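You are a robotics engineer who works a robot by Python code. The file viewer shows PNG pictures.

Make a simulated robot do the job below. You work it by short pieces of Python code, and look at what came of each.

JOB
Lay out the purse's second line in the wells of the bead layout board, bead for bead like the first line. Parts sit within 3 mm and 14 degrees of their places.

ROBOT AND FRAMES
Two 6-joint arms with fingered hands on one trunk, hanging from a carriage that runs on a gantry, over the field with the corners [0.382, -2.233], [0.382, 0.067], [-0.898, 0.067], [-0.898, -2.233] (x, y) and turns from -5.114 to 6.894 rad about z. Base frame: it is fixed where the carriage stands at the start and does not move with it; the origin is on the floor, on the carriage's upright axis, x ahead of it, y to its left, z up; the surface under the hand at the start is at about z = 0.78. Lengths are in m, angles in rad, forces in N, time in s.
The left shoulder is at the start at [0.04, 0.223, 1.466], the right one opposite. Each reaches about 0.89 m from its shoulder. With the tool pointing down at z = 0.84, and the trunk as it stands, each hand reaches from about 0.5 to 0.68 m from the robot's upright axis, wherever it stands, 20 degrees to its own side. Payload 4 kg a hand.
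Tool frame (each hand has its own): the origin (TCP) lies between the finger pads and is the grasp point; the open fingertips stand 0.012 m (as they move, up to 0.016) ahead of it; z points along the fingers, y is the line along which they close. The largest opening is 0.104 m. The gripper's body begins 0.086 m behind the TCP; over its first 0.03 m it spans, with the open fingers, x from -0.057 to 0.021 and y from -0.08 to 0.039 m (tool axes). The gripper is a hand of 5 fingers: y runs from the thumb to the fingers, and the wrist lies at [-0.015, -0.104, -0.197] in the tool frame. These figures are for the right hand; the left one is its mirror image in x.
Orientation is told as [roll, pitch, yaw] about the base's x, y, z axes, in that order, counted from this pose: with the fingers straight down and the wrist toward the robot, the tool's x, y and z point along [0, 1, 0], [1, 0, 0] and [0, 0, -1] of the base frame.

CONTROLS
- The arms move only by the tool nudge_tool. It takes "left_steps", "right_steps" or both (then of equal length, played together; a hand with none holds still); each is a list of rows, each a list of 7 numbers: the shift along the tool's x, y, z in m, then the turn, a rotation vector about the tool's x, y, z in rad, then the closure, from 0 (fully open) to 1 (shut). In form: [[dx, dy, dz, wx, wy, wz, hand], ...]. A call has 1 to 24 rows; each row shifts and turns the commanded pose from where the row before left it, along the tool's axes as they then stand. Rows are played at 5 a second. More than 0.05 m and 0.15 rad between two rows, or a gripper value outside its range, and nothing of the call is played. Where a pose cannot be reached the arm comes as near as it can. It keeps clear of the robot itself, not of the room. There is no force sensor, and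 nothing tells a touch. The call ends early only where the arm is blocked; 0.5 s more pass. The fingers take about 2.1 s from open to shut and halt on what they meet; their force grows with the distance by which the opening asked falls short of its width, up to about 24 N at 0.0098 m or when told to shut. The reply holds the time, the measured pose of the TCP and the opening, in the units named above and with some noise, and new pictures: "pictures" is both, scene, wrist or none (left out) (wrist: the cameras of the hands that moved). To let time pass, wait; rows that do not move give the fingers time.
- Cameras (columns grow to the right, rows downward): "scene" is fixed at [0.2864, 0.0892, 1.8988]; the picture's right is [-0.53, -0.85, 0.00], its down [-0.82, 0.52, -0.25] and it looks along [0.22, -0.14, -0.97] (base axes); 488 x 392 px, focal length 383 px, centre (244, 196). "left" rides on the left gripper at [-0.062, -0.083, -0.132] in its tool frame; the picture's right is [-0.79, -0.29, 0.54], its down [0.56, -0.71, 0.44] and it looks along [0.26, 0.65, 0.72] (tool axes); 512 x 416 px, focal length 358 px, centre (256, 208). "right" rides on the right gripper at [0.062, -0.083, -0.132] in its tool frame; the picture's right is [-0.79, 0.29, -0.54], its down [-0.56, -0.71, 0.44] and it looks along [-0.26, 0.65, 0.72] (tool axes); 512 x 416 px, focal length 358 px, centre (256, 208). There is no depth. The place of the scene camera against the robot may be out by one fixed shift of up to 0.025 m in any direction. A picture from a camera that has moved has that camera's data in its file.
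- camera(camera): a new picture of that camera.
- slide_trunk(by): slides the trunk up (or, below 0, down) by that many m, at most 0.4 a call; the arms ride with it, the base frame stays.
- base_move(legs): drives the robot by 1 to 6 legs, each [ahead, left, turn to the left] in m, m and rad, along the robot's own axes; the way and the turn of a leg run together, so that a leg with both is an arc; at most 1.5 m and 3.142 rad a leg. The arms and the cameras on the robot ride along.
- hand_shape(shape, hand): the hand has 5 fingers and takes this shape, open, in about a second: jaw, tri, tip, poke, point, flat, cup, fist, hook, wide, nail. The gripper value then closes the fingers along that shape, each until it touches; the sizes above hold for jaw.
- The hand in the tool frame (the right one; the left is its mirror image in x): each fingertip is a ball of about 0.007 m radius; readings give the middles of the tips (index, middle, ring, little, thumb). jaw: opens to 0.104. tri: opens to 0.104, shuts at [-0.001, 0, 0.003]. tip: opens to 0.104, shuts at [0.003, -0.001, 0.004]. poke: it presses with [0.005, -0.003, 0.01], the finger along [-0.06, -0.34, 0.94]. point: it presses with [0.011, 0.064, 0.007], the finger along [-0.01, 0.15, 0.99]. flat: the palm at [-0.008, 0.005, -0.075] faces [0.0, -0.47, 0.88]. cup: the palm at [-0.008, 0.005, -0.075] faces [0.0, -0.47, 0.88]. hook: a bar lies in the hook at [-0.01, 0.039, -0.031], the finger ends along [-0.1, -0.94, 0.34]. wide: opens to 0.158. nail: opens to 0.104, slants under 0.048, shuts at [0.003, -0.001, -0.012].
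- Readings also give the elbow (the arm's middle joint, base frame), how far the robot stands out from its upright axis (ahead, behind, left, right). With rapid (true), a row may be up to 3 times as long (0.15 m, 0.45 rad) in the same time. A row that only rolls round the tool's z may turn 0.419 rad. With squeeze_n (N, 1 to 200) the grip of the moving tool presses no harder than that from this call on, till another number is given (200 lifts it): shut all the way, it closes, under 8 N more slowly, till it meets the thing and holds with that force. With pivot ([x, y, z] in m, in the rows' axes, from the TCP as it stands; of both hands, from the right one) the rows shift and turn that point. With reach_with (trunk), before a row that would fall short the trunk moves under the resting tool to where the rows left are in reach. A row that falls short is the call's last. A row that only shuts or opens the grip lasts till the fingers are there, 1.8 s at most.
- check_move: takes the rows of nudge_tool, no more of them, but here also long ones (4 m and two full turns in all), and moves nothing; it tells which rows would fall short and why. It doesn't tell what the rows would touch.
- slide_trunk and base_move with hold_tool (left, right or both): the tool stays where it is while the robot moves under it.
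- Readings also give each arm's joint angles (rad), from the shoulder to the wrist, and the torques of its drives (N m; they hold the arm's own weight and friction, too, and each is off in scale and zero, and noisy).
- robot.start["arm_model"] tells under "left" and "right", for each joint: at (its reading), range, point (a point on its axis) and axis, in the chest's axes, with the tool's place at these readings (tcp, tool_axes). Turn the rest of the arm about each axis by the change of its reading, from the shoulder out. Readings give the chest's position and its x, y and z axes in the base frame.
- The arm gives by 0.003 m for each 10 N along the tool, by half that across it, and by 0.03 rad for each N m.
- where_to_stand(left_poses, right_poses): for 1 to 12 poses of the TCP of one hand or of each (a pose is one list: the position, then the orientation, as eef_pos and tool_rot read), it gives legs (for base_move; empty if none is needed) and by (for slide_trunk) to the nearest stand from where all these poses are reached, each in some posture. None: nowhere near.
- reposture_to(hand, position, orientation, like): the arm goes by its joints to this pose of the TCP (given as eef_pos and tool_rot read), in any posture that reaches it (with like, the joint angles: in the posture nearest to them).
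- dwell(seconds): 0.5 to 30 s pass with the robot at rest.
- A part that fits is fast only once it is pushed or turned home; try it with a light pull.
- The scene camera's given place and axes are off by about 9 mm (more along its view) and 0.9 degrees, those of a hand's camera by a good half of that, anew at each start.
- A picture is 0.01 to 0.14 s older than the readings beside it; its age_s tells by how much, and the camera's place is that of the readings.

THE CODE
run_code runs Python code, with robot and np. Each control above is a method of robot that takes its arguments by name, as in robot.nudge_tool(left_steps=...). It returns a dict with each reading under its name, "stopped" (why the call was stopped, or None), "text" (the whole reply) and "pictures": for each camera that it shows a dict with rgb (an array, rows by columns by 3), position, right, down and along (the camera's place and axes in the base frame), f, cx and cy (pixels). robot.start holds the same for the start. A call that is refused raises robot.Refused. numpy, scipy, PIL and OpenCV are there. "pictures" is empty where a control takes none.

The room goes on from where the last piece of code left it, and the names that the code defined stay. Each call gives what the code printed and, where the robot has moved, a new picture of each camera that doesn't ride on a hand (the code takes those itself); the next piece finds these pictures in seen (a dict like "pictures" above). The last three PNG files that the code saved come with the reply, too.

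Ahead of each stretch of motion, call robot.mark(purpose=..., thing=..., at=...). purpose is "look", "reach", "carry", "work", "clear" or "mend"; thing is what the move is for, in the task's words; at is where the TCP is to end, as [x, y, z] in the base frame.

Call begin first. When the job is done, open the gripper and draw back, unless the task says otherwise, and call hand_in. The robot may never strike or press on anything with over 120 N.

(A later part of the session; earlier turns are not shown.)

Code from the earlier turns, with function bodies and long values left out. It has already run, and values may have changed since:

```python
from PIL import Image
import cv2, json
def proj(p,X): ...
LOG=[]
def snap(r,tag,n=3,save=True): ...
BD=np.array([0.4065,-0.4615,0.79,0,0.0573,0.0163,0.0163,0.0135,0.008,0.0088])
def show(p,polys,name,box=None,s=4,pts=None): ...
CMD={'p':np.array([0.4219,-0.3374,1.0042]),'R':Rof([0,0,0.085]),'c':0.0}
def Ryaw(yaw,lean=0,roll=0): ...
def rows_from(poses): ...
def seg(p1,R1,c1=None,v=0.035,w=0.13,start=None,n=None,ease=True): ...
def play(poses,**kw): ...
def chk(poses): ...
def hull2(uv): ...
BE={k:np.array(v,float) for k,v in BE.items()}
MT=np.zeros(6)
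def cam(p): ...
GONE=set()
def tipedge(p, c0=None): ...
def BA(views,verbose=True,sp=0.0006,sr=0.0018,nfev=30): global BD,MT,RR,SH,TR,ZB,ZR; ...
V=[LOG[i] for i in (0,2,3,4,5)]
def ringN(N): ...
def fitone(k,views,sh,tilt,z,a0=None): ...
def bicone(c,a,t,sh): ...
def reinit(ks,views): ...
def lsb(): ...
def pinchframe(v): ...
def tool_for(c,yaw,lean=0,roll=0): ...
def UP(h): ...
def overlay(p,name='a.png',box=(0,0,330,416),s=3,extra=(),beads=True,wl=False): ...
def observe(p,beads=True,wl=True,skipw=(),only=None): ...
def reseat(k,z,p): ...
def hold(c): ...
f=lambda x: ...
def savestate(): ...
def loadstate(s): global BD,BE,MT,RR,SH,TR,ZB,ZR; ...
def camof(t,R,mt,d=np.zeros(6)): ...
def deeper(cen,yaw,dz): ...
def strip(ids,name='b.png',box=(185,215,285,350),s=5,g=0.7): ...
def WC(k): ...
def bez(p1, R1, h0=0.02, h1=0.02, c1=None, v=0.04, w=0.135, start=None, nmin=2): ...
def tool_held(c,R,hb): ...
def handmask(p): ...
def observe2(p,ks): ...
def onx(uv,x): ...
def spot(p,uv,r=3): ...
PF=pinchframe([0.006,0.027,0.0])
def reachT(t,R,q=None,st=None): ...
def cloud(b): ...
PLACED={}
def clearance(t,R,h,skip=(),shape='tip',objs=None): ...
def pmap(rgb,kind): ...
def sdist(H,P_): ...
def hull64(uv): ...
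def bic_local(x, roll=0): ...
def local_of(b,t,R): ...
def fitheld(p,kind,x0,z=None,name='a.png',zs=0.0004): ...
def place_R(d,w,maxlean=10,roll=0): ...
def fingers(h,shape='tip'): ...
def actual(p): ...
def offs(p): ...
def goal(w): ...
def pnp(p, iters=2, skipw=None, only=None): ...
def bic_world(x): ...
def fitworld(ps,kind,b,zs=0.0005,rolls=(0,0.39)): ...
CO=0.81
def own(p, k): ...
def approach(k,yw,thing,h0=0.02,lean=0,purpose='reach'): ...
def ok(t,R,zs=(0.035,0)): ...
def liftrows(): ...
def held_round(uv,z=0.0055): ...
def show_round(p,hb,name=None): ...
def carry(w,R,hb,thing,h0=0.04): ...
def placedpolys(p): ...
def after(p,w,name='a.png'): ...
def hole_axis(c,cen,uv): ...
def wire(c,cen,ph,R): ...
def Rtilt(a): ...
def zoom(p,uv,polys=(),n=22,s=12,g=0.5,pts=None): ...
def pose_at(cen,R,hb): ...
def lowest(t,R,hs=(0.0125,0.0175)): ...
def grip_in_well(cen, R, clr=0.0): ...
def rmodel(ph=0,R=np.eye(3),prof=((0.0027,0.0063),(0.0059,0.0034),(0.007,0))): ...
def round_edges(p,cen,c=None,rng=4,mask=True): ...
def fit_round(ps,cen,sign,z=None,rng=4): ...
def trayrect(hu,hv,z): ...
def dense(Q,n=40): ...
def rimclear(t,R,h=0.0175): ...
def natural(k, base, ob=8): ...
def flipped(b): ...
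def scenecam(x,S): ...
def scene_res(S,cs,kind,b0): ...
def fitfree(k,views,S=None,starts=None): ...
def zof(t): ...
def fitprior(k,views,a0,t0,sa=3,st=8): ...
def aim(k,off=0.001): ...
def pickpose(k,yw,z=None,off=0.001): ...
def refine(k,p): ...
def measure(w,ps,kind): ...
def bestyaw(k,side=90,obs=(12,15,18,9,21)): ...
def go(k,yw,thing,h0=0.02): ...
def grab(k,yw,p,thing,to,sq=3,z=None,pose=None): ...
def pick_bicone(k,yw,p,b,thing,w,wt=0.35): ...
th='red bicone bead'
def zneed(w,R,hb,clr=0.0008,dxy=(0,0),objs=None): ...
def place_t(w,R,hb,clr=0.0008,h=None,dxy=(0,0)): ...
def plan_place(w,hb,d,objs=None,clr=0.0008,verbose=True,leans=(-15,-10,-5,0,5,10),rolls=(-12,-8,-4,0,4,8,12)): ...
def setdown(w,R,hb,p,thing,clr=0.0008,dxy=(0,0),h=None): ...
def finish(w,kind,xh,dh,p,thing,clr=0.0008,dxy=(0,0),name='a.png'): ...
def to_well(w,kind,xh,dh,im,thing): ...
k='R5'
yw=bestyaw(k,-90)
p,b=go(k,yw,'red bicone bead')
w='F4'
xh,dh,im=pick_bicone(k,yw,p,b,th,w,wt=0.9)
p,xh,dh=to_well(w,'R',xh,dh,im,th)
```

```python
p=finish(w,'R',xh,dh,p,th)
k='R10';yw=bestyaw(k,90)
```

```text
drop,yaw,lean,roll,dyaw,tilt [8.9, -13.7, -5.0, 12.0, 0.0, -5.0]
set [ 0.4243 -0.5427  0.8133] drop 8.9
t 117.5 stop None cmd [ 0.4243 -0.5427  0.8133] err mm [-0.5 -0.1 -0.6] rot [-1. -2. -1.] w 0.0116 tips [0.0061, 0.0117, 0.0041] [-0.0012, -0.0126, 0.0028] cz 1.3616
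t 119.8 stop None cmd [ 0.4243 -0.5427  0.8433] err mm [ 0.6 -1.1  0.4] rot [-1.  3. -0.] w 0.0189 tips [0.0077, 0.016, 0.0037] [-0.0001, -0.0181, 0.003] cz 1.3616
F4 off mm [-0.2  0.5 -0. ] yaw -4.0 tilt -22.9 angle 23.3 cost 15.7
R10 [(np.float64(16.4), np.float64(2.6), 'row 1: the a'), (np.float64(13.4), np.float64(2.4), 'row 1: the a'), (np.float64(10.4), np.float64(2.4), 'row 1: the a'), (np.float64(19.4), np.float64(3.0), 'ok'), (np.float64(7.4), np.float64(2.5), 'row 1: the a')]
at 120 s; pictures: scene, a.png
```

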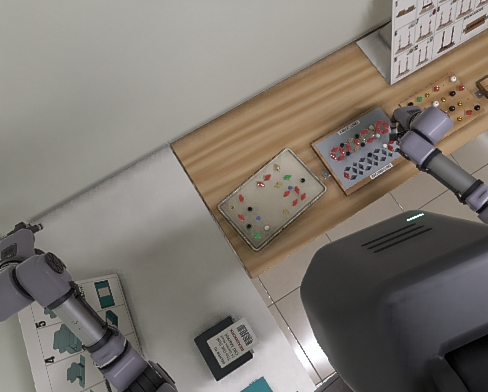

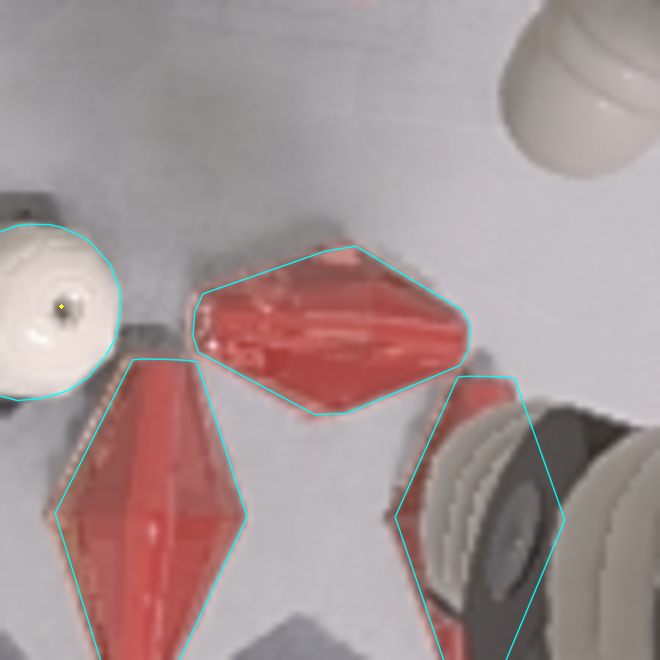

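```python
def q2(t,R,st):
    o=[reachT(t+UP(z),R,st=st) for z in(0,0.035)];return (round(min(x[2][1] for x in o),2),round(min(x[1] for x in o),3)) if all(x[0] for x in o) else None
for st in ([0.0207,0.064,0.086,1.3615],[0.04,0.064,0.086,1.3615],[0.0207,0.064,0.12,1.3615],[0.04,0.064,0.05,1.3615]):
    print(st);o=[]
    for k,y in (('K2',80),('K2',95),('W2',65),('K1',65),('R6',96),('R1',62),('G1',130),('R4',-4),('G3',-25),('R9',-1),('R10',16),('R11',17),('R12',69),('R3',111),('G4',81),('G2',73)):
        v=q2(*pickpose(k,y),st);o.append(f'{k}@{y}:{None if v is None else (float(v[0]),float(v[1]))}')
    for w_,y,l,ro in(('N4',-16,0,-8),('N4',-16,0,0),('C6',70,0,12),('n3',20,0,0),('N3',-16,0,-8),('F3',-16,0,8),('N1',-16,0,-8)):
        v=q2(*tool_for(WC(w_)+UP(0.014),y,l,ro),st);o.append(f'{w_}:{None if v is None else (float(v[0]),float(v[1]))}')
    print(' '.join(o))
```

```text
[0.0207, 0.064, 0.086, 1.3615]
K2@80:(-0.18, 0.111) K2@95:(-0.15, 0.127) W2@65:(-0.11, 0.114) K1@65:(-0.11, 0.131) R6@96:(-0.14, 0.132) R1@62:(-0.11, 0.139) G1@130:(-0.15, 0.084) R4@-4:(-0.13, 0.115) G3@-25:(-0.18, 0.108) R9@-1:(-0.09, 0.119) R10@16:(0.02, 0.123) R11@17:(0.14, 0.122) R12@69:(0.38, 0.117) R3@111:(0.12, 0.097) G4@81:(0.21, 0.113) G2@73:(0.28, 0.114) N4:(0.87, 0.029) N4:(0.91, 0.045) C6:(0.93, 0.066) n3:(1.06, 0.024) N3:(0.79, 0.047) F3:(0.79, 0.082) N1:(0.5, 0.091)
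[0.04, 0.064, 0.086, 1.3615]
K2@80:(-0.2, 0.103) K2@95:(-0.16, 0.121) W2@65:(-0.13, 0.109) K1@65:(-0.12, 0.127) R6@96:(-0.15, 0.125) R1@62:(-0.12, 0.135) G1@130:(-0.16, 0.071) R4@-4:(-0.14, 0.115) G3@-25:(-0.2, 0.101) R9@-1:(-0.1, 0.118) R10@16:(0.02, 0.121) R11@17:(0.14, 0.119) R12@69:(0.39, 0.112) R3@111:(0.12, 0.108) G4@81:(0.22, 0.108) G2@73:(0.3, 0.12) N4:(0.9, 0.021) N4:(0.94, 0.032) C6:(0.98, 0.061) n3:(1.1, 0.014) N3:(0.82, 0.039) F3:(0.82, 0.071) N1:(0.52, 0.081)
[0.0207, 0.064, 0.12, 1.3615]
K2@80:(-0.14, 0.121) K2@95:(-0.11, 0.125) W2@65:(-0.07, 0.112) K1@65:(-0.07, 0.129) R6@96:(-0.1, 0.135) R1@62:(-0.07, 0.137) G1@130:(-0.12, 0.085) R4@-4:(-0.09, 0.116) G3@-25:(-0.15, 0.116) R9@-1:(-0.05, 0.119) R10@16:(0.06, 0.122) R11@17:(0.18, 0.12) R12@69:(0.42, 0.113) R3@111:(0.16, 0.101) G4@81:(0.25, 0.111) G2@73:(0.33, 0.115) N4:(0.91, 0.021) N4:(0.95, 0.031) C6:(0.99, 0.06) n3:(1.11, 0.013) N3:(0.83, 0.039) F3:(0.84, 0.07) N1:(0.54, 0.081)
[0.04, 0.064, 0.05, 1.3615]
K2@80:(-0.23, 0.083) K2@95:(-0.2, 0.101) W2@65:(-0.16, 0.11) K1@65:(-0.16, 0.121) R6@96:(-0.19, 0.105) R1@62:(-0.16, 0.12) G1@130:(-0.2, 0.075) R4@-4:(-0.18, 0.112) G3@-25:(-0.23, 0.084) R9@-1:(-0.14, 0.118) R10@16:(-0.02, 0.122) R11@17:(0.11, 0.12) R12@69:(0.34, 0.116) R3@111:(0.08, 0.104) G4@81:(0.17, 0.111) G2@73:(0.25, 0.12) N4:(0.86, 0.03) N4:(0.9, 0.046) C6:(0.92, 0.068) n3:(1.05, 0.026) N3:(0.78, 0.048) F3:(0.77, 0.084) N1:(0.48, 0.091)
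at 120 s; pictures: none, as the robot has not moved
```

```python
yw=21.0
p,b=go(k,yw,'red bicone bead')
```

```text
t 123.3 stop None cmd [ 0.5408 -0.1983  0.8206] err mm [ 0.3 -2.  -0.2] rot [ 0.  5. -1.] w 0.0189 tips [0.0077, 0.016, 0.0037] [-0.0001, -0.0181, 0.003] cz 1.3616
offs [ 0.5 -1.4 -0.3] n 4 own None None clear (np.float64(6.5), 'V1')
refine [-0.1  0.5  0. ] -0.5 free [-0.3  0.5 -0. ] [-5.6  2.4] 12.4
at 123 s; pictures: scene, b.png
```

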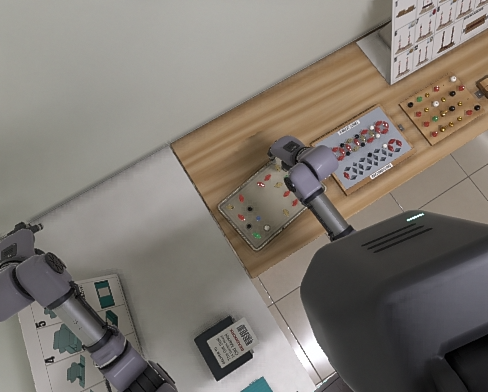

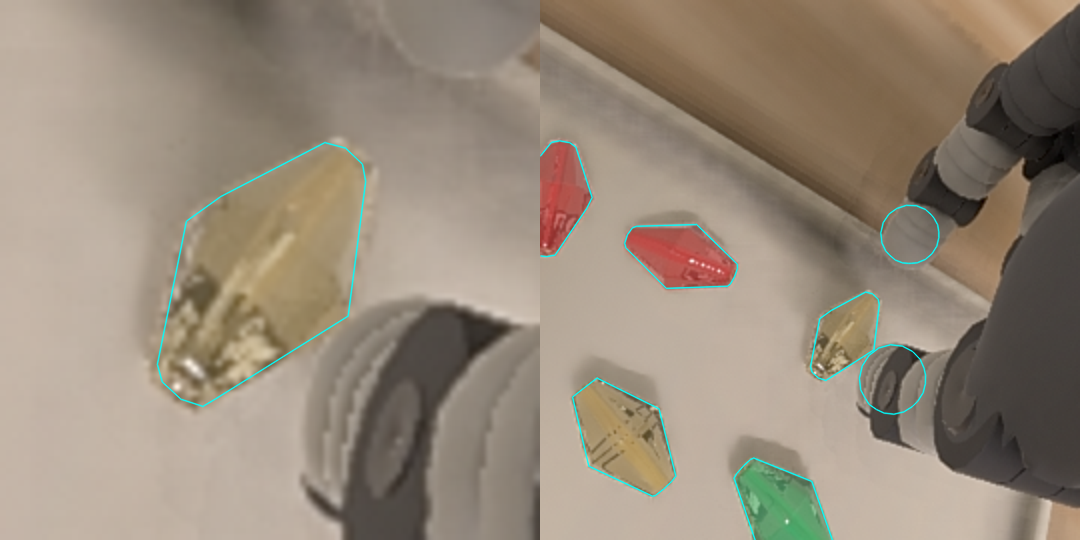

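```python
k='G2';BE[k][:2]=0.3*BE[k][:2]+0.7*b[:2];yw=bestyaw(k,90);th='gold bicone bead'
t,R=pickpose(k,yw);robot.mark(purpose='reach',thing=th,at=[float(v) for v in t])
a=bez(t+UP(0.02),R,0.0,0.004);chk(a);r=play(a);p=snap(r,k+' hover',save=False);pnp(p);print(offs(p)*1000);b,im0=refine(k,p)
Image.fromarray(np.hstack([im0,overlay(p,None,box=(60,130,330,400),s=2)])).save('b.png')
```

```text
G2 [(np.float64(73.5), np.float64(9.0), 'ok'), (np.float64(70.5), np.float64(8.0), 'ok'), (np.float64(67.5), np.float64(7.1), 'ok'), (np.float64(76.5), np.float64(9.4), 'ok'), (np.float64(64.5), np.float64(6.1), 'ok')]
every row is in reach
right fingertips at the last pose, as now bent (base frame): [[0.544, -0.179, 0.813], [0.549, -0.205, 0.864], [0.562, -0.215, 0.873], [0.574, -0.226, 0.879], [0.533, -0.212, 0.814]]
t 125.3 stop None cmd [ 0.5419 -0.1951  0.8166] err mm [-0.2 -0.8  0.2] rot [-2.  1. -5.] w 0.0189 tips [0.0077, 0.016, 0.0037] [-0.0001, -0.0181, 0.003] cz 1.3616
[-0.1727 -0.095  -0.1903]
refine [-0.6 -0.   0. ] 1.1 free [-0.3 -0.2  0. ] [-6.7  2.1] 9.9
at 125 s; pictures: scene, b.png
```

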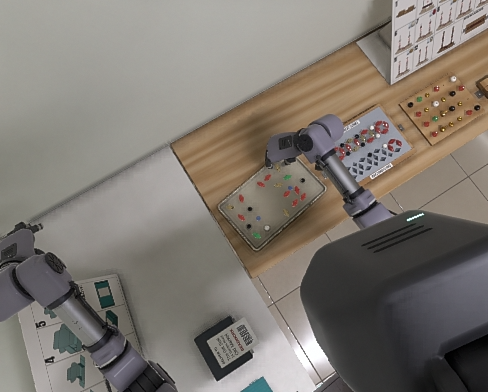

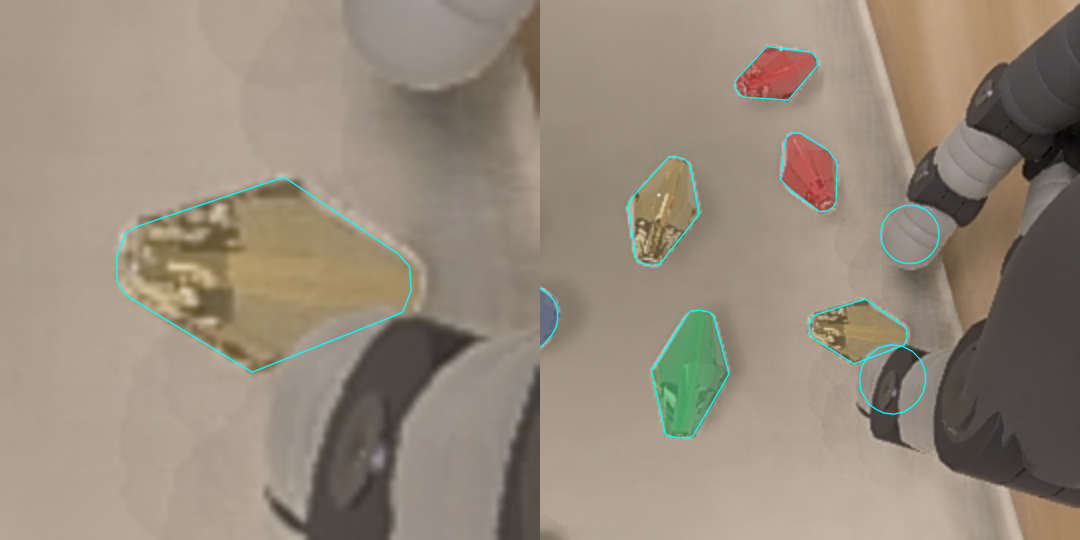

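```python
w='C5'
xh,dh,im=pick_bicone(k,yw,p,b,th,w,wt=0.1)
p,xh,dh=to_well(w,'G',xh,dh,im,th)
```

```text
t 126.1 stop None cmd [ 0.542  -0.195   0.7967] err mm [-0.1 -0.9 -0.1] rot [-3.  4. -5.] w 0.0189 tips [0.0077, 0.016, 0.0037] [-0.0001, -0.0181, 0.003] cz 1.3616
elbow 7.76 7.47
t 127.4 stop None cmd [ 0.542  -0.195   0.7967] err mm [ 0.3 -0.9 -0.5] rot [-3.  4. -5.] w 0.0104 tips [0.0064, 0.0109, 0.0044] [-0.0011, -0.0148, 0.0033] cz 1.3616
t 128.5 stop None cmd [ 0.542  -0.195   0.8147] err mm [ 0.7 -1.   0.6] rot [-3.  1. -0.] w 0.0104 tips [0.0064, 0.0109, 0.0044] [-0.0011, -0.0148, 0.0033] cz 1.3616
before [ 3.1 -1.9  5. ] [-155.3   -4.7]
held [ 3.6 -3.   5. ] [-149.2    0.1   -7.7] cost 11.1
drop,yaw,lean,roll,dyaw,tilt [6.9, 73.9, 0.0, -8.0, 2.0, 3.0]
place [ 0.4107 -0.4695  0.8116] drop 6.9
t 131.6 stop None cmd [ 0.4107 -0.4695  0.8276] err mm [-0.2  0.1  0.3] rot [-0.  6. -2.] w 0.0104 tips [0.0064, 0.0109, 0.0044] [-0.0006, -0.0142, 0.0033] cz 1.3616
offs [-0.6  0.1 -0. ] 6 148
held [ 3.7 -3.1  5. ] [-146.3   -6.4   -6. ] cost 16.3
at 132 s; pictures: scene, b.png
```

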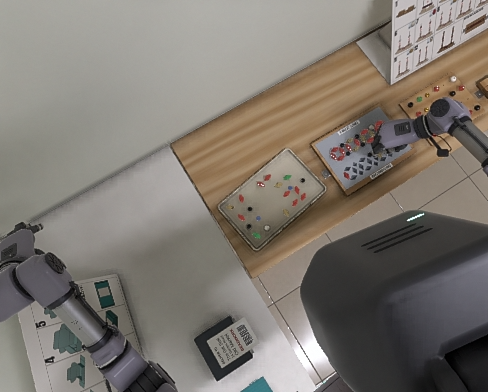

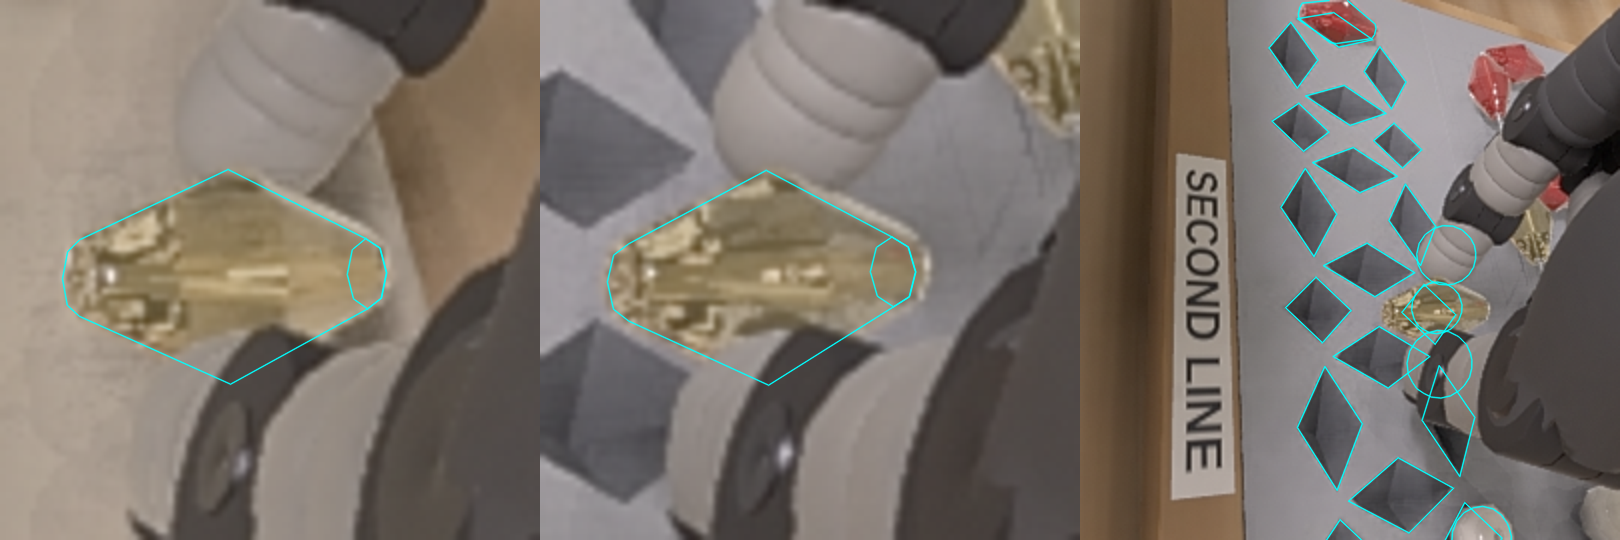

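```python
def mk(x,y,yaw,tilt,z=5.0):
    xh=np.r_[x/1000,y/1000,z/1000,np.radians(yaw),np.radians(tilt),0];return xh,bic_local(xh)[1]
xh,dh=mk(3.2,-2.9,-149,-1)
p=finish(w,'G',xh,dh,p,th)
```

```text
drop,yaw,lean,roll,dyaw,tilt [6.6, 73.5, 0.0, -8.0, 2.0, 2.0]
set [ 0.4108 -0.4695  0.8113] drop 6.6
t 132.7 stop None cmd [ 0.4108 -0.4695  0.8113] err mm [ 0.6 -0.2 -0.7] rot [-1.  7.  3.] w 0.0104 tips [0.0064, 0.0109, 0.0044] [-0.0006, -0.0142, 0.0033] cz 1.3616
t 135.0 stop None cmd [ 0.4108 -0.4695  0.8413] err mm [-0.6 -0.7  0.7] rot [ 3.  2. -3.] w 0.019 tips [0.007, 0.0157, 0.0043] [-0.0003, -0.0185, 0.0032] cz 1.3616
C5 off mm [-0.5 -0.4 -0. ] yaw 2.7 tilt -8.1 angle 8.6 cost 11.4
at 135 s; pictures: scene, a.png
```

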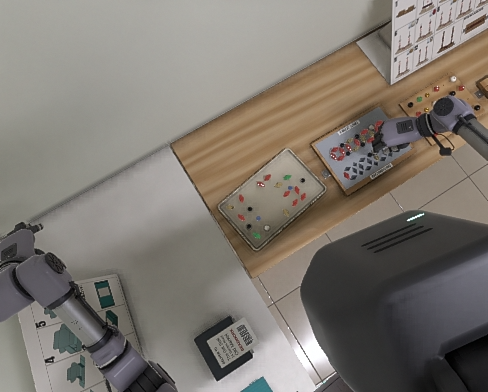

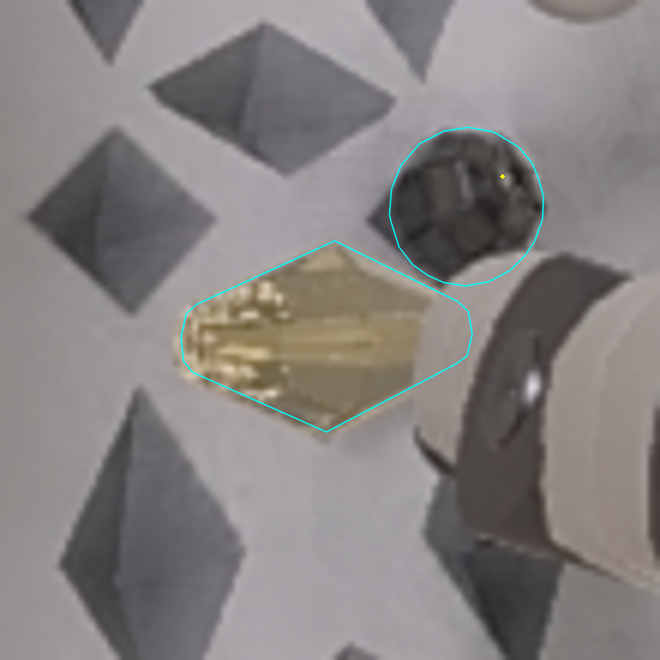

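```python
k='R10';yw=21.0;th='red bicone bead'
p,b=go(k,yw,th)
```

```text
t 137.8 stop None cmd [ 0.4205 -0.1823  0.8206] err mm [-0.1 -0.2  0.8] rot [-0.  1.  4.] w 0.019 tips [0.007, 0.0157, 0.0043] [-0.0003, -0.0185, 0.0032] cz 1.3616
offs [ 0.3 -0.3  0.4] n 7 own None None clear (np.float64(3.2), 'R9')
refine [-0.1  0.8  0. ] 1.6 free [-0.3  0.6  0. ] [-68.5  19.4] 5.1
at 138 s; pictures: scene, b.png
```

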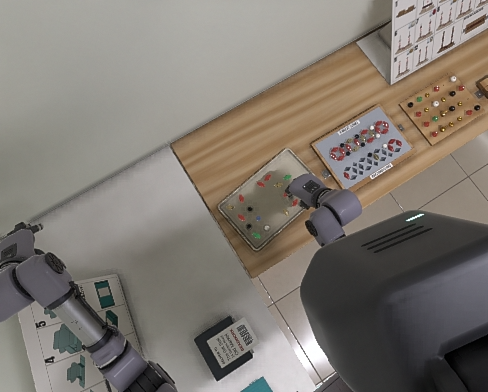

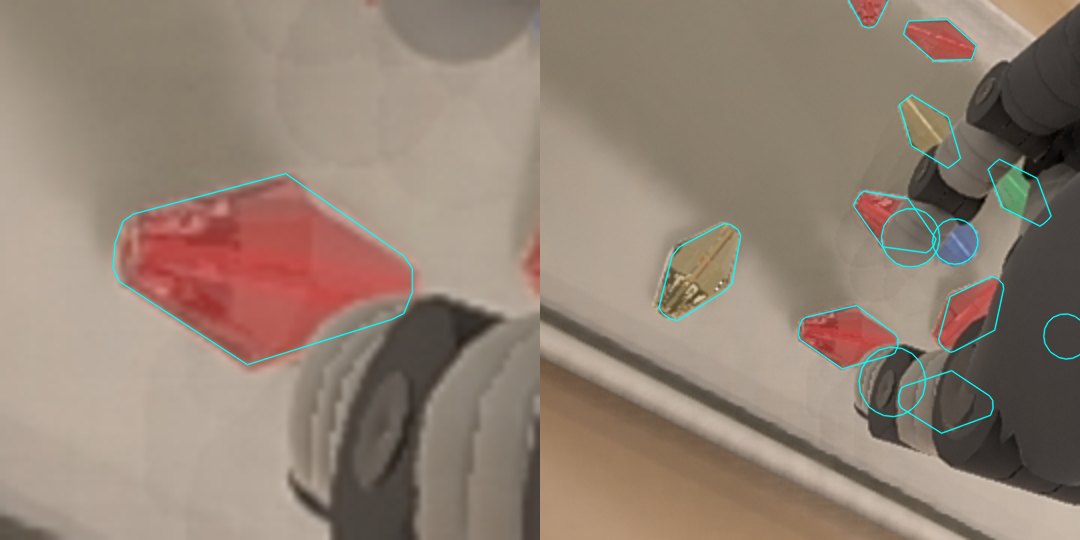

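```python
w='N4'
xh,dh,im=pick_bicone(k,yw,p,b,th,w,wt=0.35);xh1,dh1=xh,dh
p,xh,dh=to_well(w,'R',xh,dh,im,th)
```

```text
t 138.7 stop None cmd [ 0.4202 -0.1818  0.7964] err mm [ 0.9 -1.5  0.7] rot [ 1.  3. -5.] w 0.019 tips [0.007, 0.0157, 0.0043] [-0.0003, -0.0185, 0.0032] cz 1.3616
elbow 8.11 8.0
t 140.0 stop None cmd [ 0.4202 -0.1818  0.7964] err mm [ 0.9 -1.5  0.9] rot [ 1.  3. -5.] w 0.0108 tips [0.0057, 0.0111, 0.0048] [0.0, -0.0139, 0.0033] cz 1.3616
t 141.1 stop None cmd [ 0.4202 -0.1818  0.8144] err mm [ 1.2 -1.6 -0.7] rot [ 1.  3. -5.] w 0.0108 tips [0.0057, 0.0111, 0.0048] [0.0, -0.0139, 0.0033] cz 1.3616
before [ 3.3 -1.9  4.8] [-159.9    0.2]
held [ 2.6 -2.1  5. ] [-163.5   26.5   -1.2] cost 27.0
drop,yaw,lean,roll,dyaw,tilt [5.6, 0.1, 10.0, -4.0, 2.0, 17.0]
place [ 0.3915 -0.5455  0.8095] drop 5.6
t 144.6 stop None cmd [ 0.3915 -0.5455  0.8255] err mm [-0.3 -1.7 -0.2] rot [-4.  2.  0.] w 0.0109 tips [0.0057, 0.0111, 0.0048] [0.0, -0.0139, 0.0033] cz 1.3616
offs [-0.2 -1.5 -0.7] 0 83
held [ 2.8 -1.2  5. ] [-151.9   31.6   82.3] cost 30.9
at 145 s; pictures: scene, b.png
```

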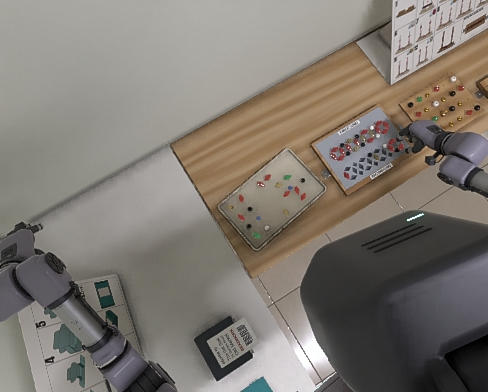

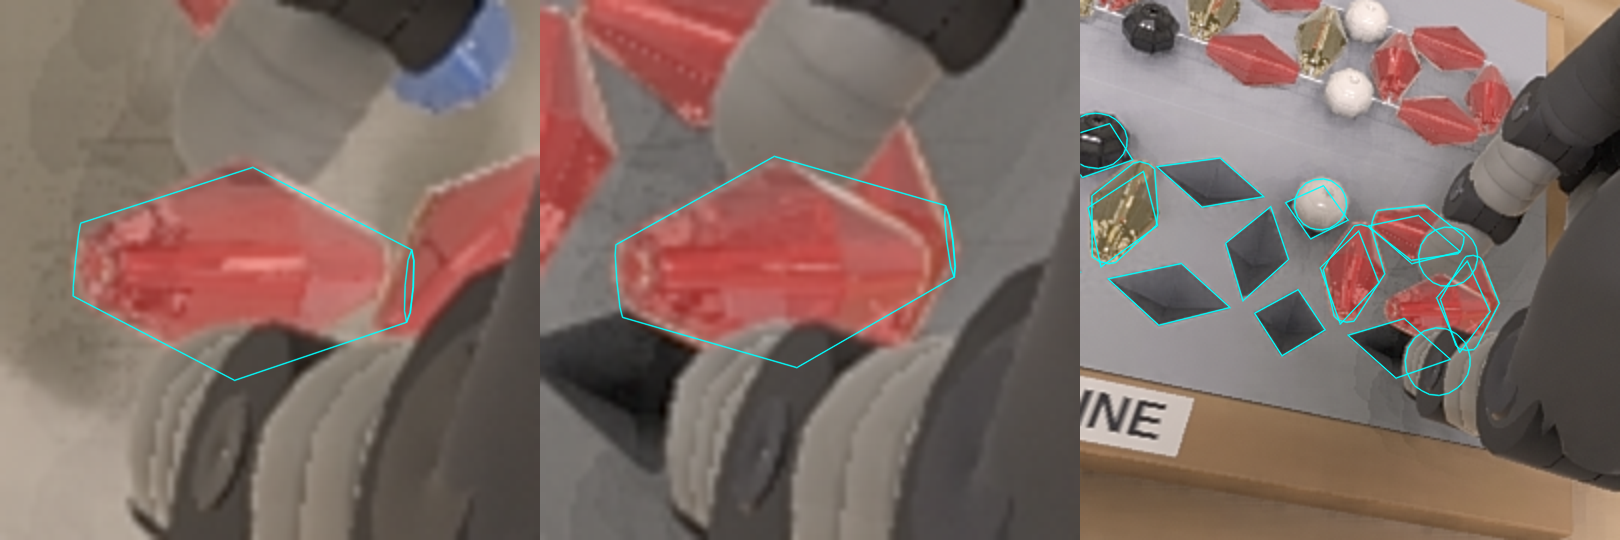

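```python
import inspect
print(k,w,th,CMD)
xh,dh=mk(3.2,-1.7,-148.5,-2)
c0=camof(np.zeros(3),np.eye(3),MT);Vv,d=bic_local(xh,0);q=dict(p);q['rgb']=255*(p['rgb']/255)**0.7
show(q,[hull2(proj(c0,Vv)),proj(c0,Vv[8:16])],'b.png',(200,240,290,330),8)
```

```text
R10 N4 red bicone bead {'p': array([ 0.3915, -0.5455,  0.8255]), 'R': array([[ 0.2144,  0.9743,  0.0694],
       [ 0.9592, -0.2234,  0.1734],
       [ 0.1844,  0.0294, -0.9824]]), 'c': 1.0}
at 145 s; pictures: b.png
```

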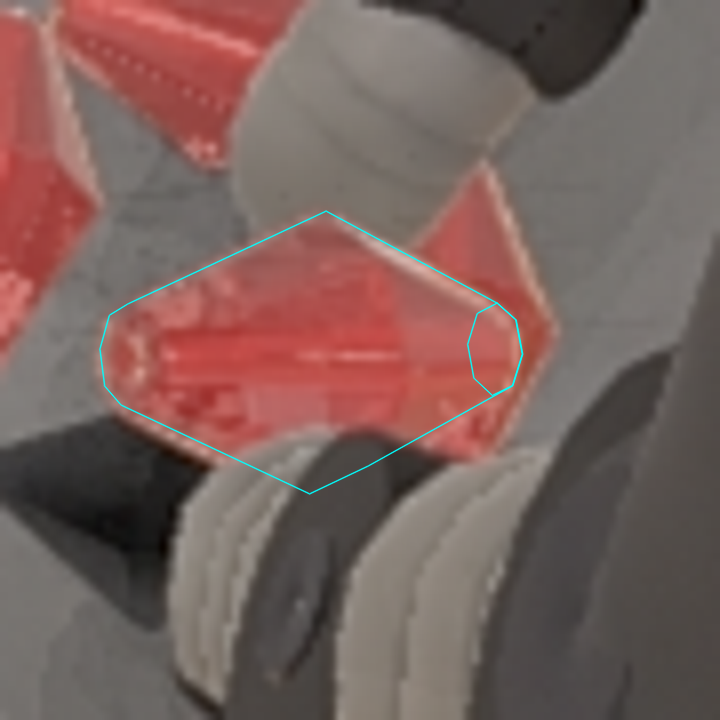

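```python
R,drop=plan_place('N4',xh[:3],dh)
t,_=place_t('N4',R,xh[:3]);print(t,drop)
a=seg(t+UP(0.002),R,v=0.009,w=0.08)+[(t,R,1.0)]
for (tt,RR,cc) in a:
    print(tt,clearance(tt,RR,0.0135,list(BE.keys())))
Image.fromarray(overlay(p,None,wl=True,extra=placedpolys(p),box=(60,130,330,400),s=3)).save('b.png')
```

```text
drop,yaw,lean,roll,dyaw,tilt [8.2, -19.0, 0.0, -12.0, 0.0, 2.0]
[ 0.389  -0.545   0.8127] 8.2
[ 0.3911 -0.5454  0.8237] (np.float64(11.3), 'C8')
[ 0.3907 -0.5454  0.8219] (np.float64(9.4), 'C8')
[ 0.3903 -0.5453  0.8201] (np.float64(7.5), 'C8')
[ 0.3899 -0.5452  0.8183] (np.float64(5.6), 'C8')
[ 0.3895 -0.5451  0.8165] (np.float64(3.7), 'C8')
[ 0.389  -0.545   0.8147] (np.float64(2.0), 'C8')
[ 0.389  -0.545   0.8127] (np.float64(0.8), 'C8')
Traceback (most recent call last):
  File "code91", line 6, in <module>
    Image.fromarray(overlay(p,None,wl=True,extra=placedpolys(p),box=(60,130,330,400),s=3)).save('b.png')
                                                 ~~~~~~~~~~~^^^
  File "code50", line 12, in placedpolys
    def placedpolys(p):return [hull2(proj(cam(p),shape(k,b,SH,RR))) for k,b in PLACED.items() if (b[:3]-cam(p)['position'])@cam(p)['along']>0.05]
                                                 ~~~~~^^^^^^^^^^^
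  File "code14", line 48, in shape
    def shape(k,b,sh,rr): return bicone(b[:3],b[3],b[4],sh) if len(b)>3 else b[:3]+SPH*rr
                                                                                   ~~~^~~
ValueError: operands could not be broadcast together with shapes (120,3) (3,3)
at 145 s; pictures: none, as the robot has not moved
```

```python
RR=0.0072
p=finish('N4','R',xh,dh,p,th)
```

```text
drop,yaw,lean,roll,dyaw,tilt [8.2, -19.0, 0.0, -12.0, 0.0, 2.0]
set [ 0.3892 -0.5438  0.8133] drop 8.2
t 146.5 stop None cmd [ 0.3892 -0.5438  0.8133] err mm [0.2 0.5 0.2] rot [7. 4. 1.] w 0.0109 tips [0.0057, 0.0111, 0.0048] [0.0, -0.0139, 0.0033] cz 1.3616
t 148.8 stop None cmd [ 0.3892 -0.5438  0.8433] err mm [-0.9 -1.7  0.6] rot [7. 4. 1.] w 0.0191 tips [0.007, 0.0156, 0.0037] [-0.0016, -0.0176, 0.0033] cz 1.3616
N4 off mm [-0.3  0.3  0. ] yaw -12.0 tilt -26.9 angle 29.2 cost 15.3
at 149 s; pictures: scene, a.png
```

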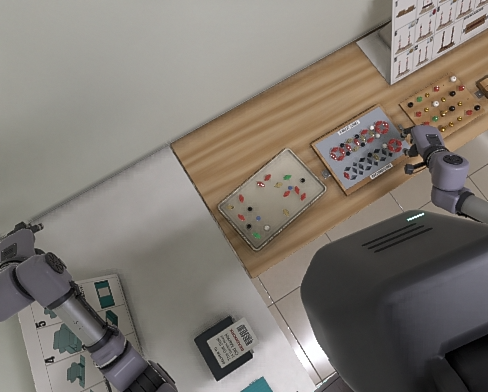

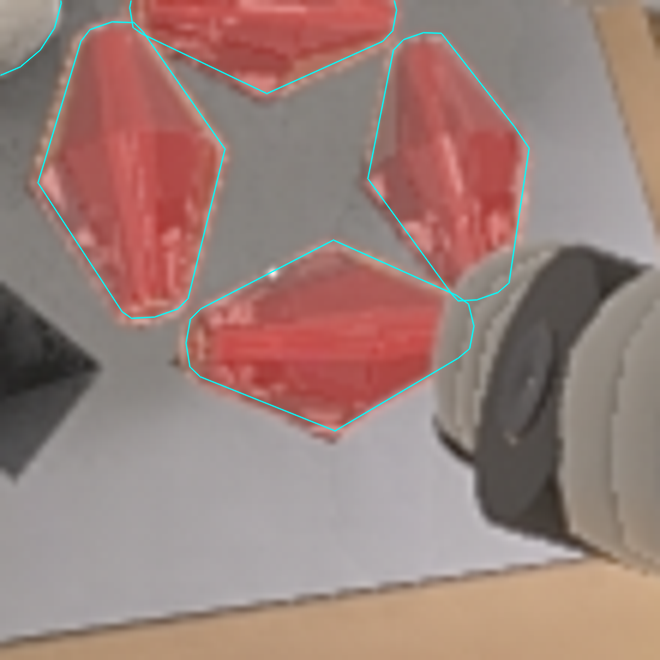

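```python
k='G4';th='gold bicone bead';w='F2'
yw=bestyaw(k,90);print(yw)
yw2=bestyaw(k,-90);print(yw2)
print(CMD['p'])
```

```text
G4 [(np.float64(81.1), np.float64(11.5), 'ok'), (np.float64(78.1), np.float64(10.6), 'ok'), (np.float64(75.1), np.float64(9.7), 'ok'), (np.float64(84.1), np.float64(12.5), 'ok'), (np.float64(72.1), np.float64(8.9), 'ok')]
81.1
G4 [(np.float64(-98.9), np.float64(12.3), 'row 1: the a'), (np.float64(-101.9), np.float64(11.4), 'row 1: the a'), (np.float64(-104.9), np.float64(10.4), 'row 1: the a'), (np.float64(-95.9), np.float64(13.3), 'row 1: the a'), (np.float64(-107.9), np.float64(9.3), 'row 1: the a')]
Traceback (most recent call last):
  File "code93", line 3, in <module>
    yw2=bestyaw(k,-90);print(yw2)
  File "code75", line 7, in bestyaw
    return (g2[0] if g2 else max(good,key=lambda x:x[1]))[0]
                             ~~~^^^^^^^^^^^^^^^^^^^^^^^^
ValueError: max() iterable argument is empty
at 149 s; pictures: scene
```

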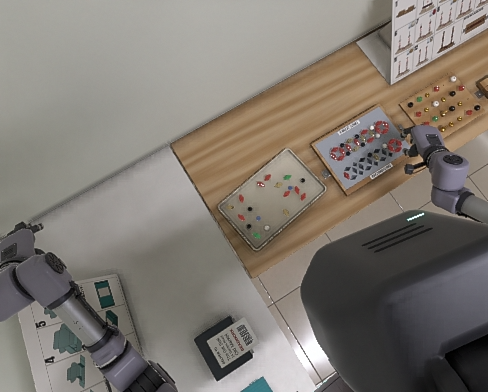

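```python
p,b=go(k,yw,th)
```

```text
t 152.5 stop None cmd [ 0.4116 -0.1403  0.8206] err mm [ 0.  -0.9  1.2] rot [ 1.  2. -3.] w 0.0193 tips [0.007, 0.0156, 0.0037] [-0.0016, -0.0176, 0.0033] cz 1.3616
offs [-0.5 -0.1  0.4] n 2 own None None clear (np.float64(30.2), 'R11')
refine [-0.8  0.2  0. ] -1.5 free [-1.   0.2  0. ] [ 4.1 -4.9] 13.7
at 152 s; pictures: scene, b.png
```

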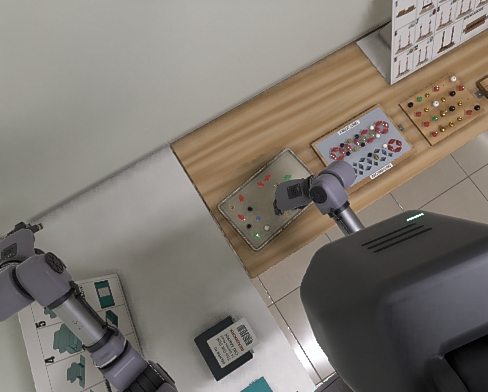

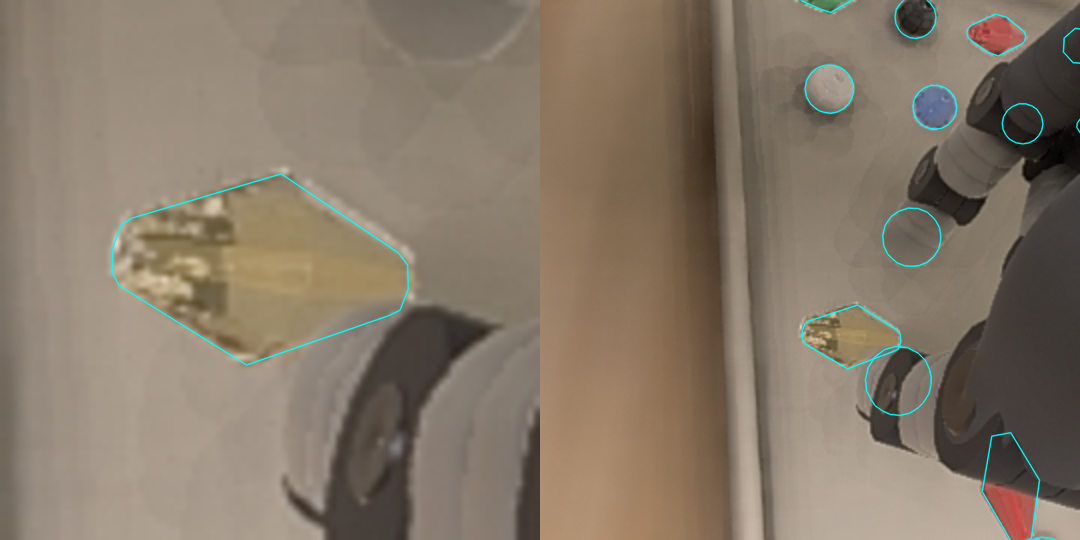

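```python
xh,dh,im=pick_bicone(k,yw,p,b,th,w,wt=0.5)
p,xh,dh=to_well(w,'G',xh,dh,im,th)
```

```text
t 153.6 stop None cmd [ 0.4116 -0.1402  0.7964] err mm [ 0.5 -0.7  0. ] rot [ 0.  0. -1.] w 0.0193 tips [0.007, 0.0156, 0.0037] [-0.0016, -0.0176, 0.0033] cz 1.3616
elbow 7.8 7.52
t 154.7 stop None cmd [ 0.4116 -0.1402  0.7964] err mm [ 0.3 -1.  -0.2] rot [ 0.  0. -1.] w 0.0089 tips [0.0068, 0.0098, 0.0033] [-0.0013, -0.0142, 0.0037] cz 1.3616
t 155.7 stop None cmd [ 0.4116 -0.1402  0.8144] err mm [ 1.9 -0.1  0.9] rot [ 0.  0. -3.] w 0.0087 tips [0.0068, 0.0098, 0.0033] [-0.0009, -0.0153, 0.0028] cz 1.3616
before [ 3.6 -2.1  4.6] [-155.5   -1.1]
held [ 2.8 -2.9  5. ] [-146.2   -3.2   -6.8] cost 12.4
drop,yaw,lean,roll,dyaw,tilt [4.1, -21.3, 0.0, 0.0, 0.0, -3.0]
place [ 0.4232 -0.4337  0.8085] drop 4.1
t 159.4 stop None cmd [ 0.4232 -0.4337  0.8245] err mm [ 0.5 -0.7  0.7] rot [ 2.  1. -0.] w 0.0056 tips [0.0056, 0.0113, 0.0049] [-0.0006, -0.0141, 0.0032] cz 1.3617
offs [ 0.8 -0.3  0. ] 0 83
held [ 2.8 -2.8  5. ] [-148.4   -3.8    3.1] cost 19.5
at 159 s; pictures: scene, b.png
```

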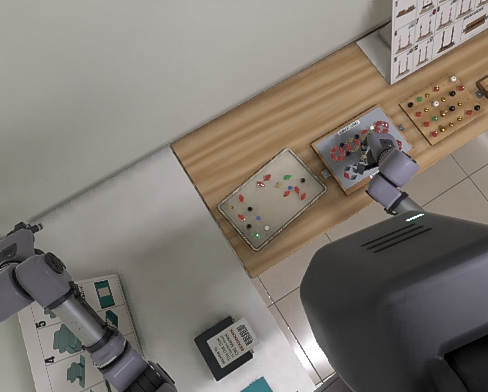

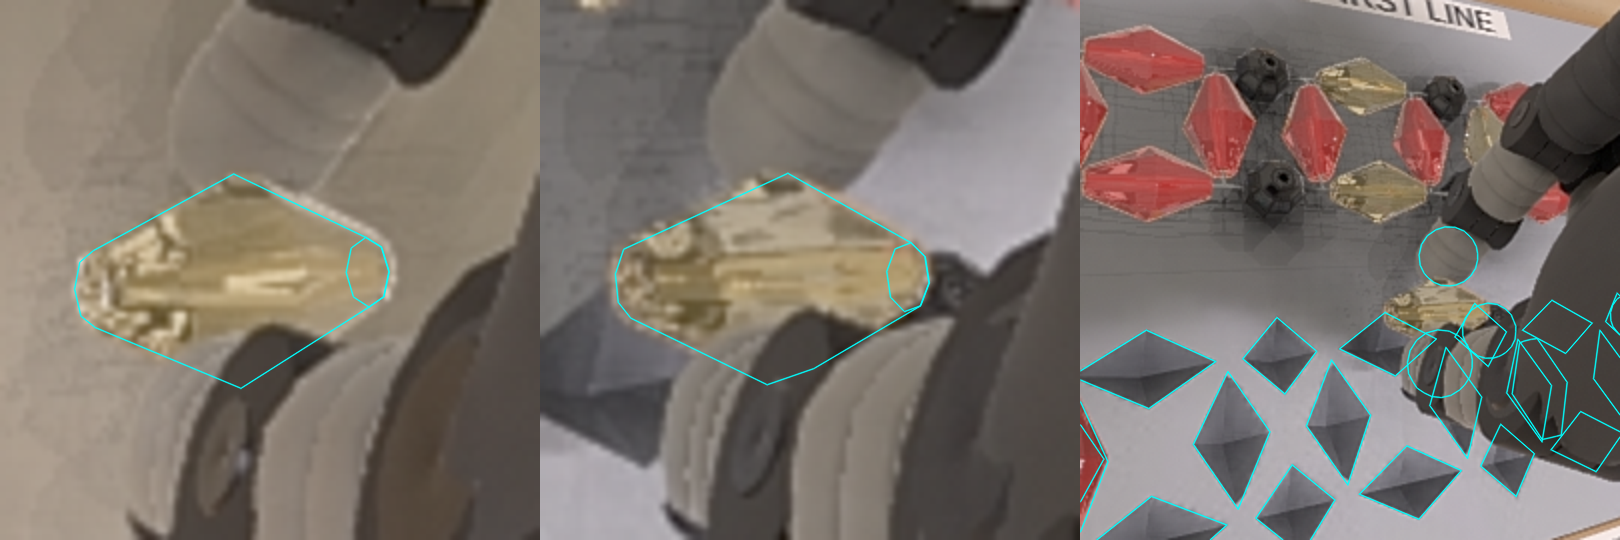

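```python
p=finish(w,'G',xh,dh,p,th)
```

```text
drop,yaw,lean,roll,dyaw,tilt [4.1, -19.1, 0.0, 0.0, 0.0, -4.0]
set [ 0.4226 -0.4334  0.8085] drop 4.1
t 160.3 stop None cmd [ 0.4226 -0.4334  0.8085] err mm [ 0.  -0.2  0.5] rot [0. 2. 2.] w 0.0056 tips [0.0056, 0.0113, 0.0049] [-0.0006, -0.0141, 0.0032] cz 1.3616
t 162.5 stop None cmd [ 0.4226 -0.4334  0.8385] err mm [-0.3 -1.1  0.2] rot [ 0.  2. -0.] w 0.0194 tips [0.0069, 0.0168, 0.0036] [0.0001, -0.0184, 0.0032] cz 1.3616
F2 off mm [-0.3  0.4 -0. ] yaw 1.9 tilt 7.7 angle 7.9 cost 12.7
at 163 s; pictures: scene, a.png
```

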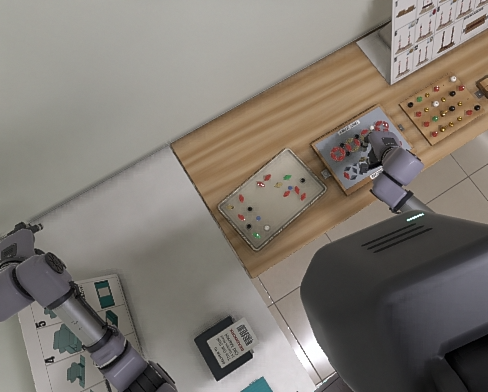

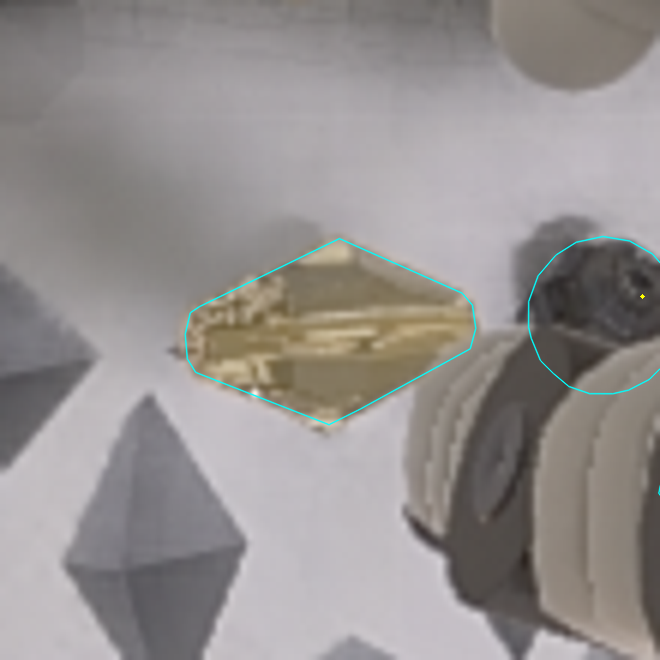

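```python
print({k_:(np.round(v,4)) for k_,v in BE.items() if k_ not in GONE})
for i,pp in enumerate(LOG):
    if i<len(LOG)-45: continue
    try:
        c_=cam(pp);o=[]
        for k_ in('K4','B2'):
            uv=proj(c_,BE[k_][:3]);dist=(BE[k_][:3]-c_['position'])@c_['along']
            o.append((k_,uv.round(0),round(dist,3)) if 0<uv[0]<512 and 0<uv[1]<416 and dist>0 else None)
        print(i,pp['tag'],o)
    except Exception as e:print(i,pp['tag'],e)
```

```text
{'G1': array([ 0.5098, -0.0069,  0.7921,  0.906 , -0.2536]), 'R1': array([ 0.5145, -0.0504,  0.7922, -0.2846, -0.0088]), 'R3': array([ 0.5206, -0.1245,  0.7922,  0.5809,  0.0032]), 'R4': array([ 0.5282, -0.1533,  0.7919,  1.7162, -0.3838]), 'R6': array([ 0.4648, -0.0201,  0.7922,  0.3193, -0.009 ]), 'G3': array([ 0.4911, -0.1684,  0.7922,  1.3402,  0.0406]), 'R9': array([ 0.4548, -0.1747,  0.7922, -1.3818, -0.0392]), 'R11': array([ 0.4211, -0.2119,  0.7922, -1.0708,  0.0864]), 'R12': array([ 0.4479, -0.2078,  0.7922, -0.1593,  0.1661]), 'K1': array([ 0.4739, -0.056 ,  0.7908]), 'K2': array([ 0.4297, -0.0262,  0.7909]), 'K4': array([ 0.4647, -0.2398,  0.791 ]), 'W2': array([ 0.3988, -0.068 ,  0.791 ]), 'B1': array([ 0.4362, -0.062 ,  0.7912]), 'B2': array([ 0.4648, -0.1936,  0.791 ]), 'V1': array([ 0.4973, -0.2048,  0.7922,  1.3947, -0.0194]), 'V2': array([ 0.3954, -0.0301,  0.7922,  0.4631, -0.0066])}
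46 R12 lift [('K4', array([282., 340.]), np.float64(0.182)), ('B2', array([325., 289.]), np.float64(0.214))]
47 survey [('K4', array([195., 285.]), np.float64(0.221)), ('B2', array([173., 218.]), np.float64(0.233))]
48 R2 hover [None, None]
49 R2 down [None, None]
50 R2 shut [None, None]
51 R2 lift [None, None]
52 C8 hover [None, None]
53 C8 down [None, None]
54 C8 after [None, None]
55 R8 hover [None, None]
56 R8 down [None, None]
57 R8 shut [None, None]
58 R8 lift [None, None]
59 C7 hover [None, None]
60 C7 down [('K4', array([187.,   7.]), np.float64(0.341)), None]
61 C7 after [('K4', array([170.,  29.]), np.float64(0.355)), ('B2', array([162.,   2.]), np.float64(0.376))]
62 R5 hover [None, None]
63 R5 down [None, None]
64 R5 shut [None, None]
65 R5 lift [None, None]
66 F4 hover [None, None]
67 F4 down [None, None]
68 F4 after [None, None]
69 G2 hover [None, None]
70 G2 hover [None, ('B2', array([ 49., 290.]), np.float64(0.139))]
71 G2 down [None, ('B2', array([ 56., 275.]), np.float64(0.124))]
72 G2 shut [None, ('B2', array([ 55., 275.]), np.float64(0.124))]
73 G2 lift [None, ('B2', array([ 48., 288.]), np.float64(0.137))]
74 C5 hover [('K4', array([229.,  73.]), np.float64(0.337)), ('B2', array([222.,  44.]), np.float64(0.362))]
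75 C5 down [('K4', array([237.,  57.]), np.float64(0.326)), ('B2', array([228.,  29.]), np.float64(0.35))]
76 C5 after [('K4', array([220.,  84.]), np.float64(0.345)), ('B2', array([213.,  55.]), np.float64(0.37))]
77 R10 hover [('K4', array([323., 298.]), np.float64(0.221)), ('B2', array([268., 251.]), np.float64(0.214))]
78 R10 down [('K4', array([352., 286.]), np.float64(0.204)), ('B2', array([293., 234.]), np.float64(0.196))]
79 R10 shut [('K4', array([352., 286.]), np.float64(0.204)), ('B2', array([293., 234.]), np.float64(0.196))]
80 R10 lift [('K4', array([331., 295.]), np.float64(0.216)), ('B2', array([275., 246.]), np.float64(0.209))]
81 N4 hover [None, None]
82 N4 down [None, None]
83 N4 after [None, None]
84 G4 hover [None, ('B2', array([313., 415.]), np.float64(0.181))]
85 G4 down [None, ('B2', array([347., 414.]), np.float64(0.163))]
86 G4 shut [None, ('B2', array([347., 413.]), np.float64(0.163))]
87 G4 lift [None, ('B2', array([319., 415.]), np.float64(0.176))]
88 F2 hover [None, None]
89 F2 down [None, None]
90 F2 after [None, None]
at 163 s; pictures: none, as the robot has not moved
```

```python
def crops(k_,ids,n=22,s=8,g=0.5,cen=None):
    ims=[]
    for i in ids:
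        pp=LOG[i];uv=proj(cam(pp),BE[k_][:3] if cen is None else cen);uv=np.clip(uv,[n,n],[511-n,415-n]);im_=zoom(pp,uv,n=n,s=s,g=g)
        cv2.putText(im_,f'{i} {int(uv[0])-n},{int(uv[1])-n}',(3,14),cv2.FONT_HERSHEY_SIMPLEX,0.5,(255,255,0),1);ims.append(im_)
    return np.hstack(ims)
ids=[i for i in range(len(LOG)) if i>25]
vis=[]
for i in ids:
    c_=cam(LOG[i]);uv=proj(c_,BE['K4']);dist=(BE['K4']-c_['position'])@c_['along']
    if 20<uv[0]<490 and 20<uv[1]<400 and 0<dist<0.25:vis.append(i);print(i,LOG[i]['tag'],uv.round(),round(dist,3),((c_['position']-BE['K4'])/np.linalg.norm(c_['position']-BE['K4'])).round(2))
Image.fromarray(np.vstack([crops('K4',vis[-10:-5]),crops('K4',vis[-5:]),crops('B2',[47,70,71,77,78])])).save('b.png')
```

```text
38 W1 hover [146. 329.] 0.154 [-0.34 -0.06  0.94]
39 W1 down [161. 318.] 0.136 [-0.38 -0.07  0.92]
40 W1 lift [148. 329.] 0.149 [-0.34 -0.06  0.94]
44 R12 hover [273. 344.] 0.185 [-0.27 -0.53  0.8 ]
45 R12 down [303. 334.] 0.169 [-0.3  -0.59  0.75]
46 R12 lift [282. 340.] 0.182 [-0.28 -0.55  0.79]
47 survey [195. 285.] 0.221 [-0.47 -0.14  0.87]
77 R10 hover [323. 298.] 0.221 [-0.57  0.44  0.7 ]
78 R10 down [352. 286.] 0.204 [-0.61  0.48  0.64]
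79 R10 shut [352. 286.] 0.204 [-0.61  0.48  0.64]
80 R10 lift [331. 295.] 0.216 [-0.58  0.45  0.68]
at 163 s; pictures: b.png
```

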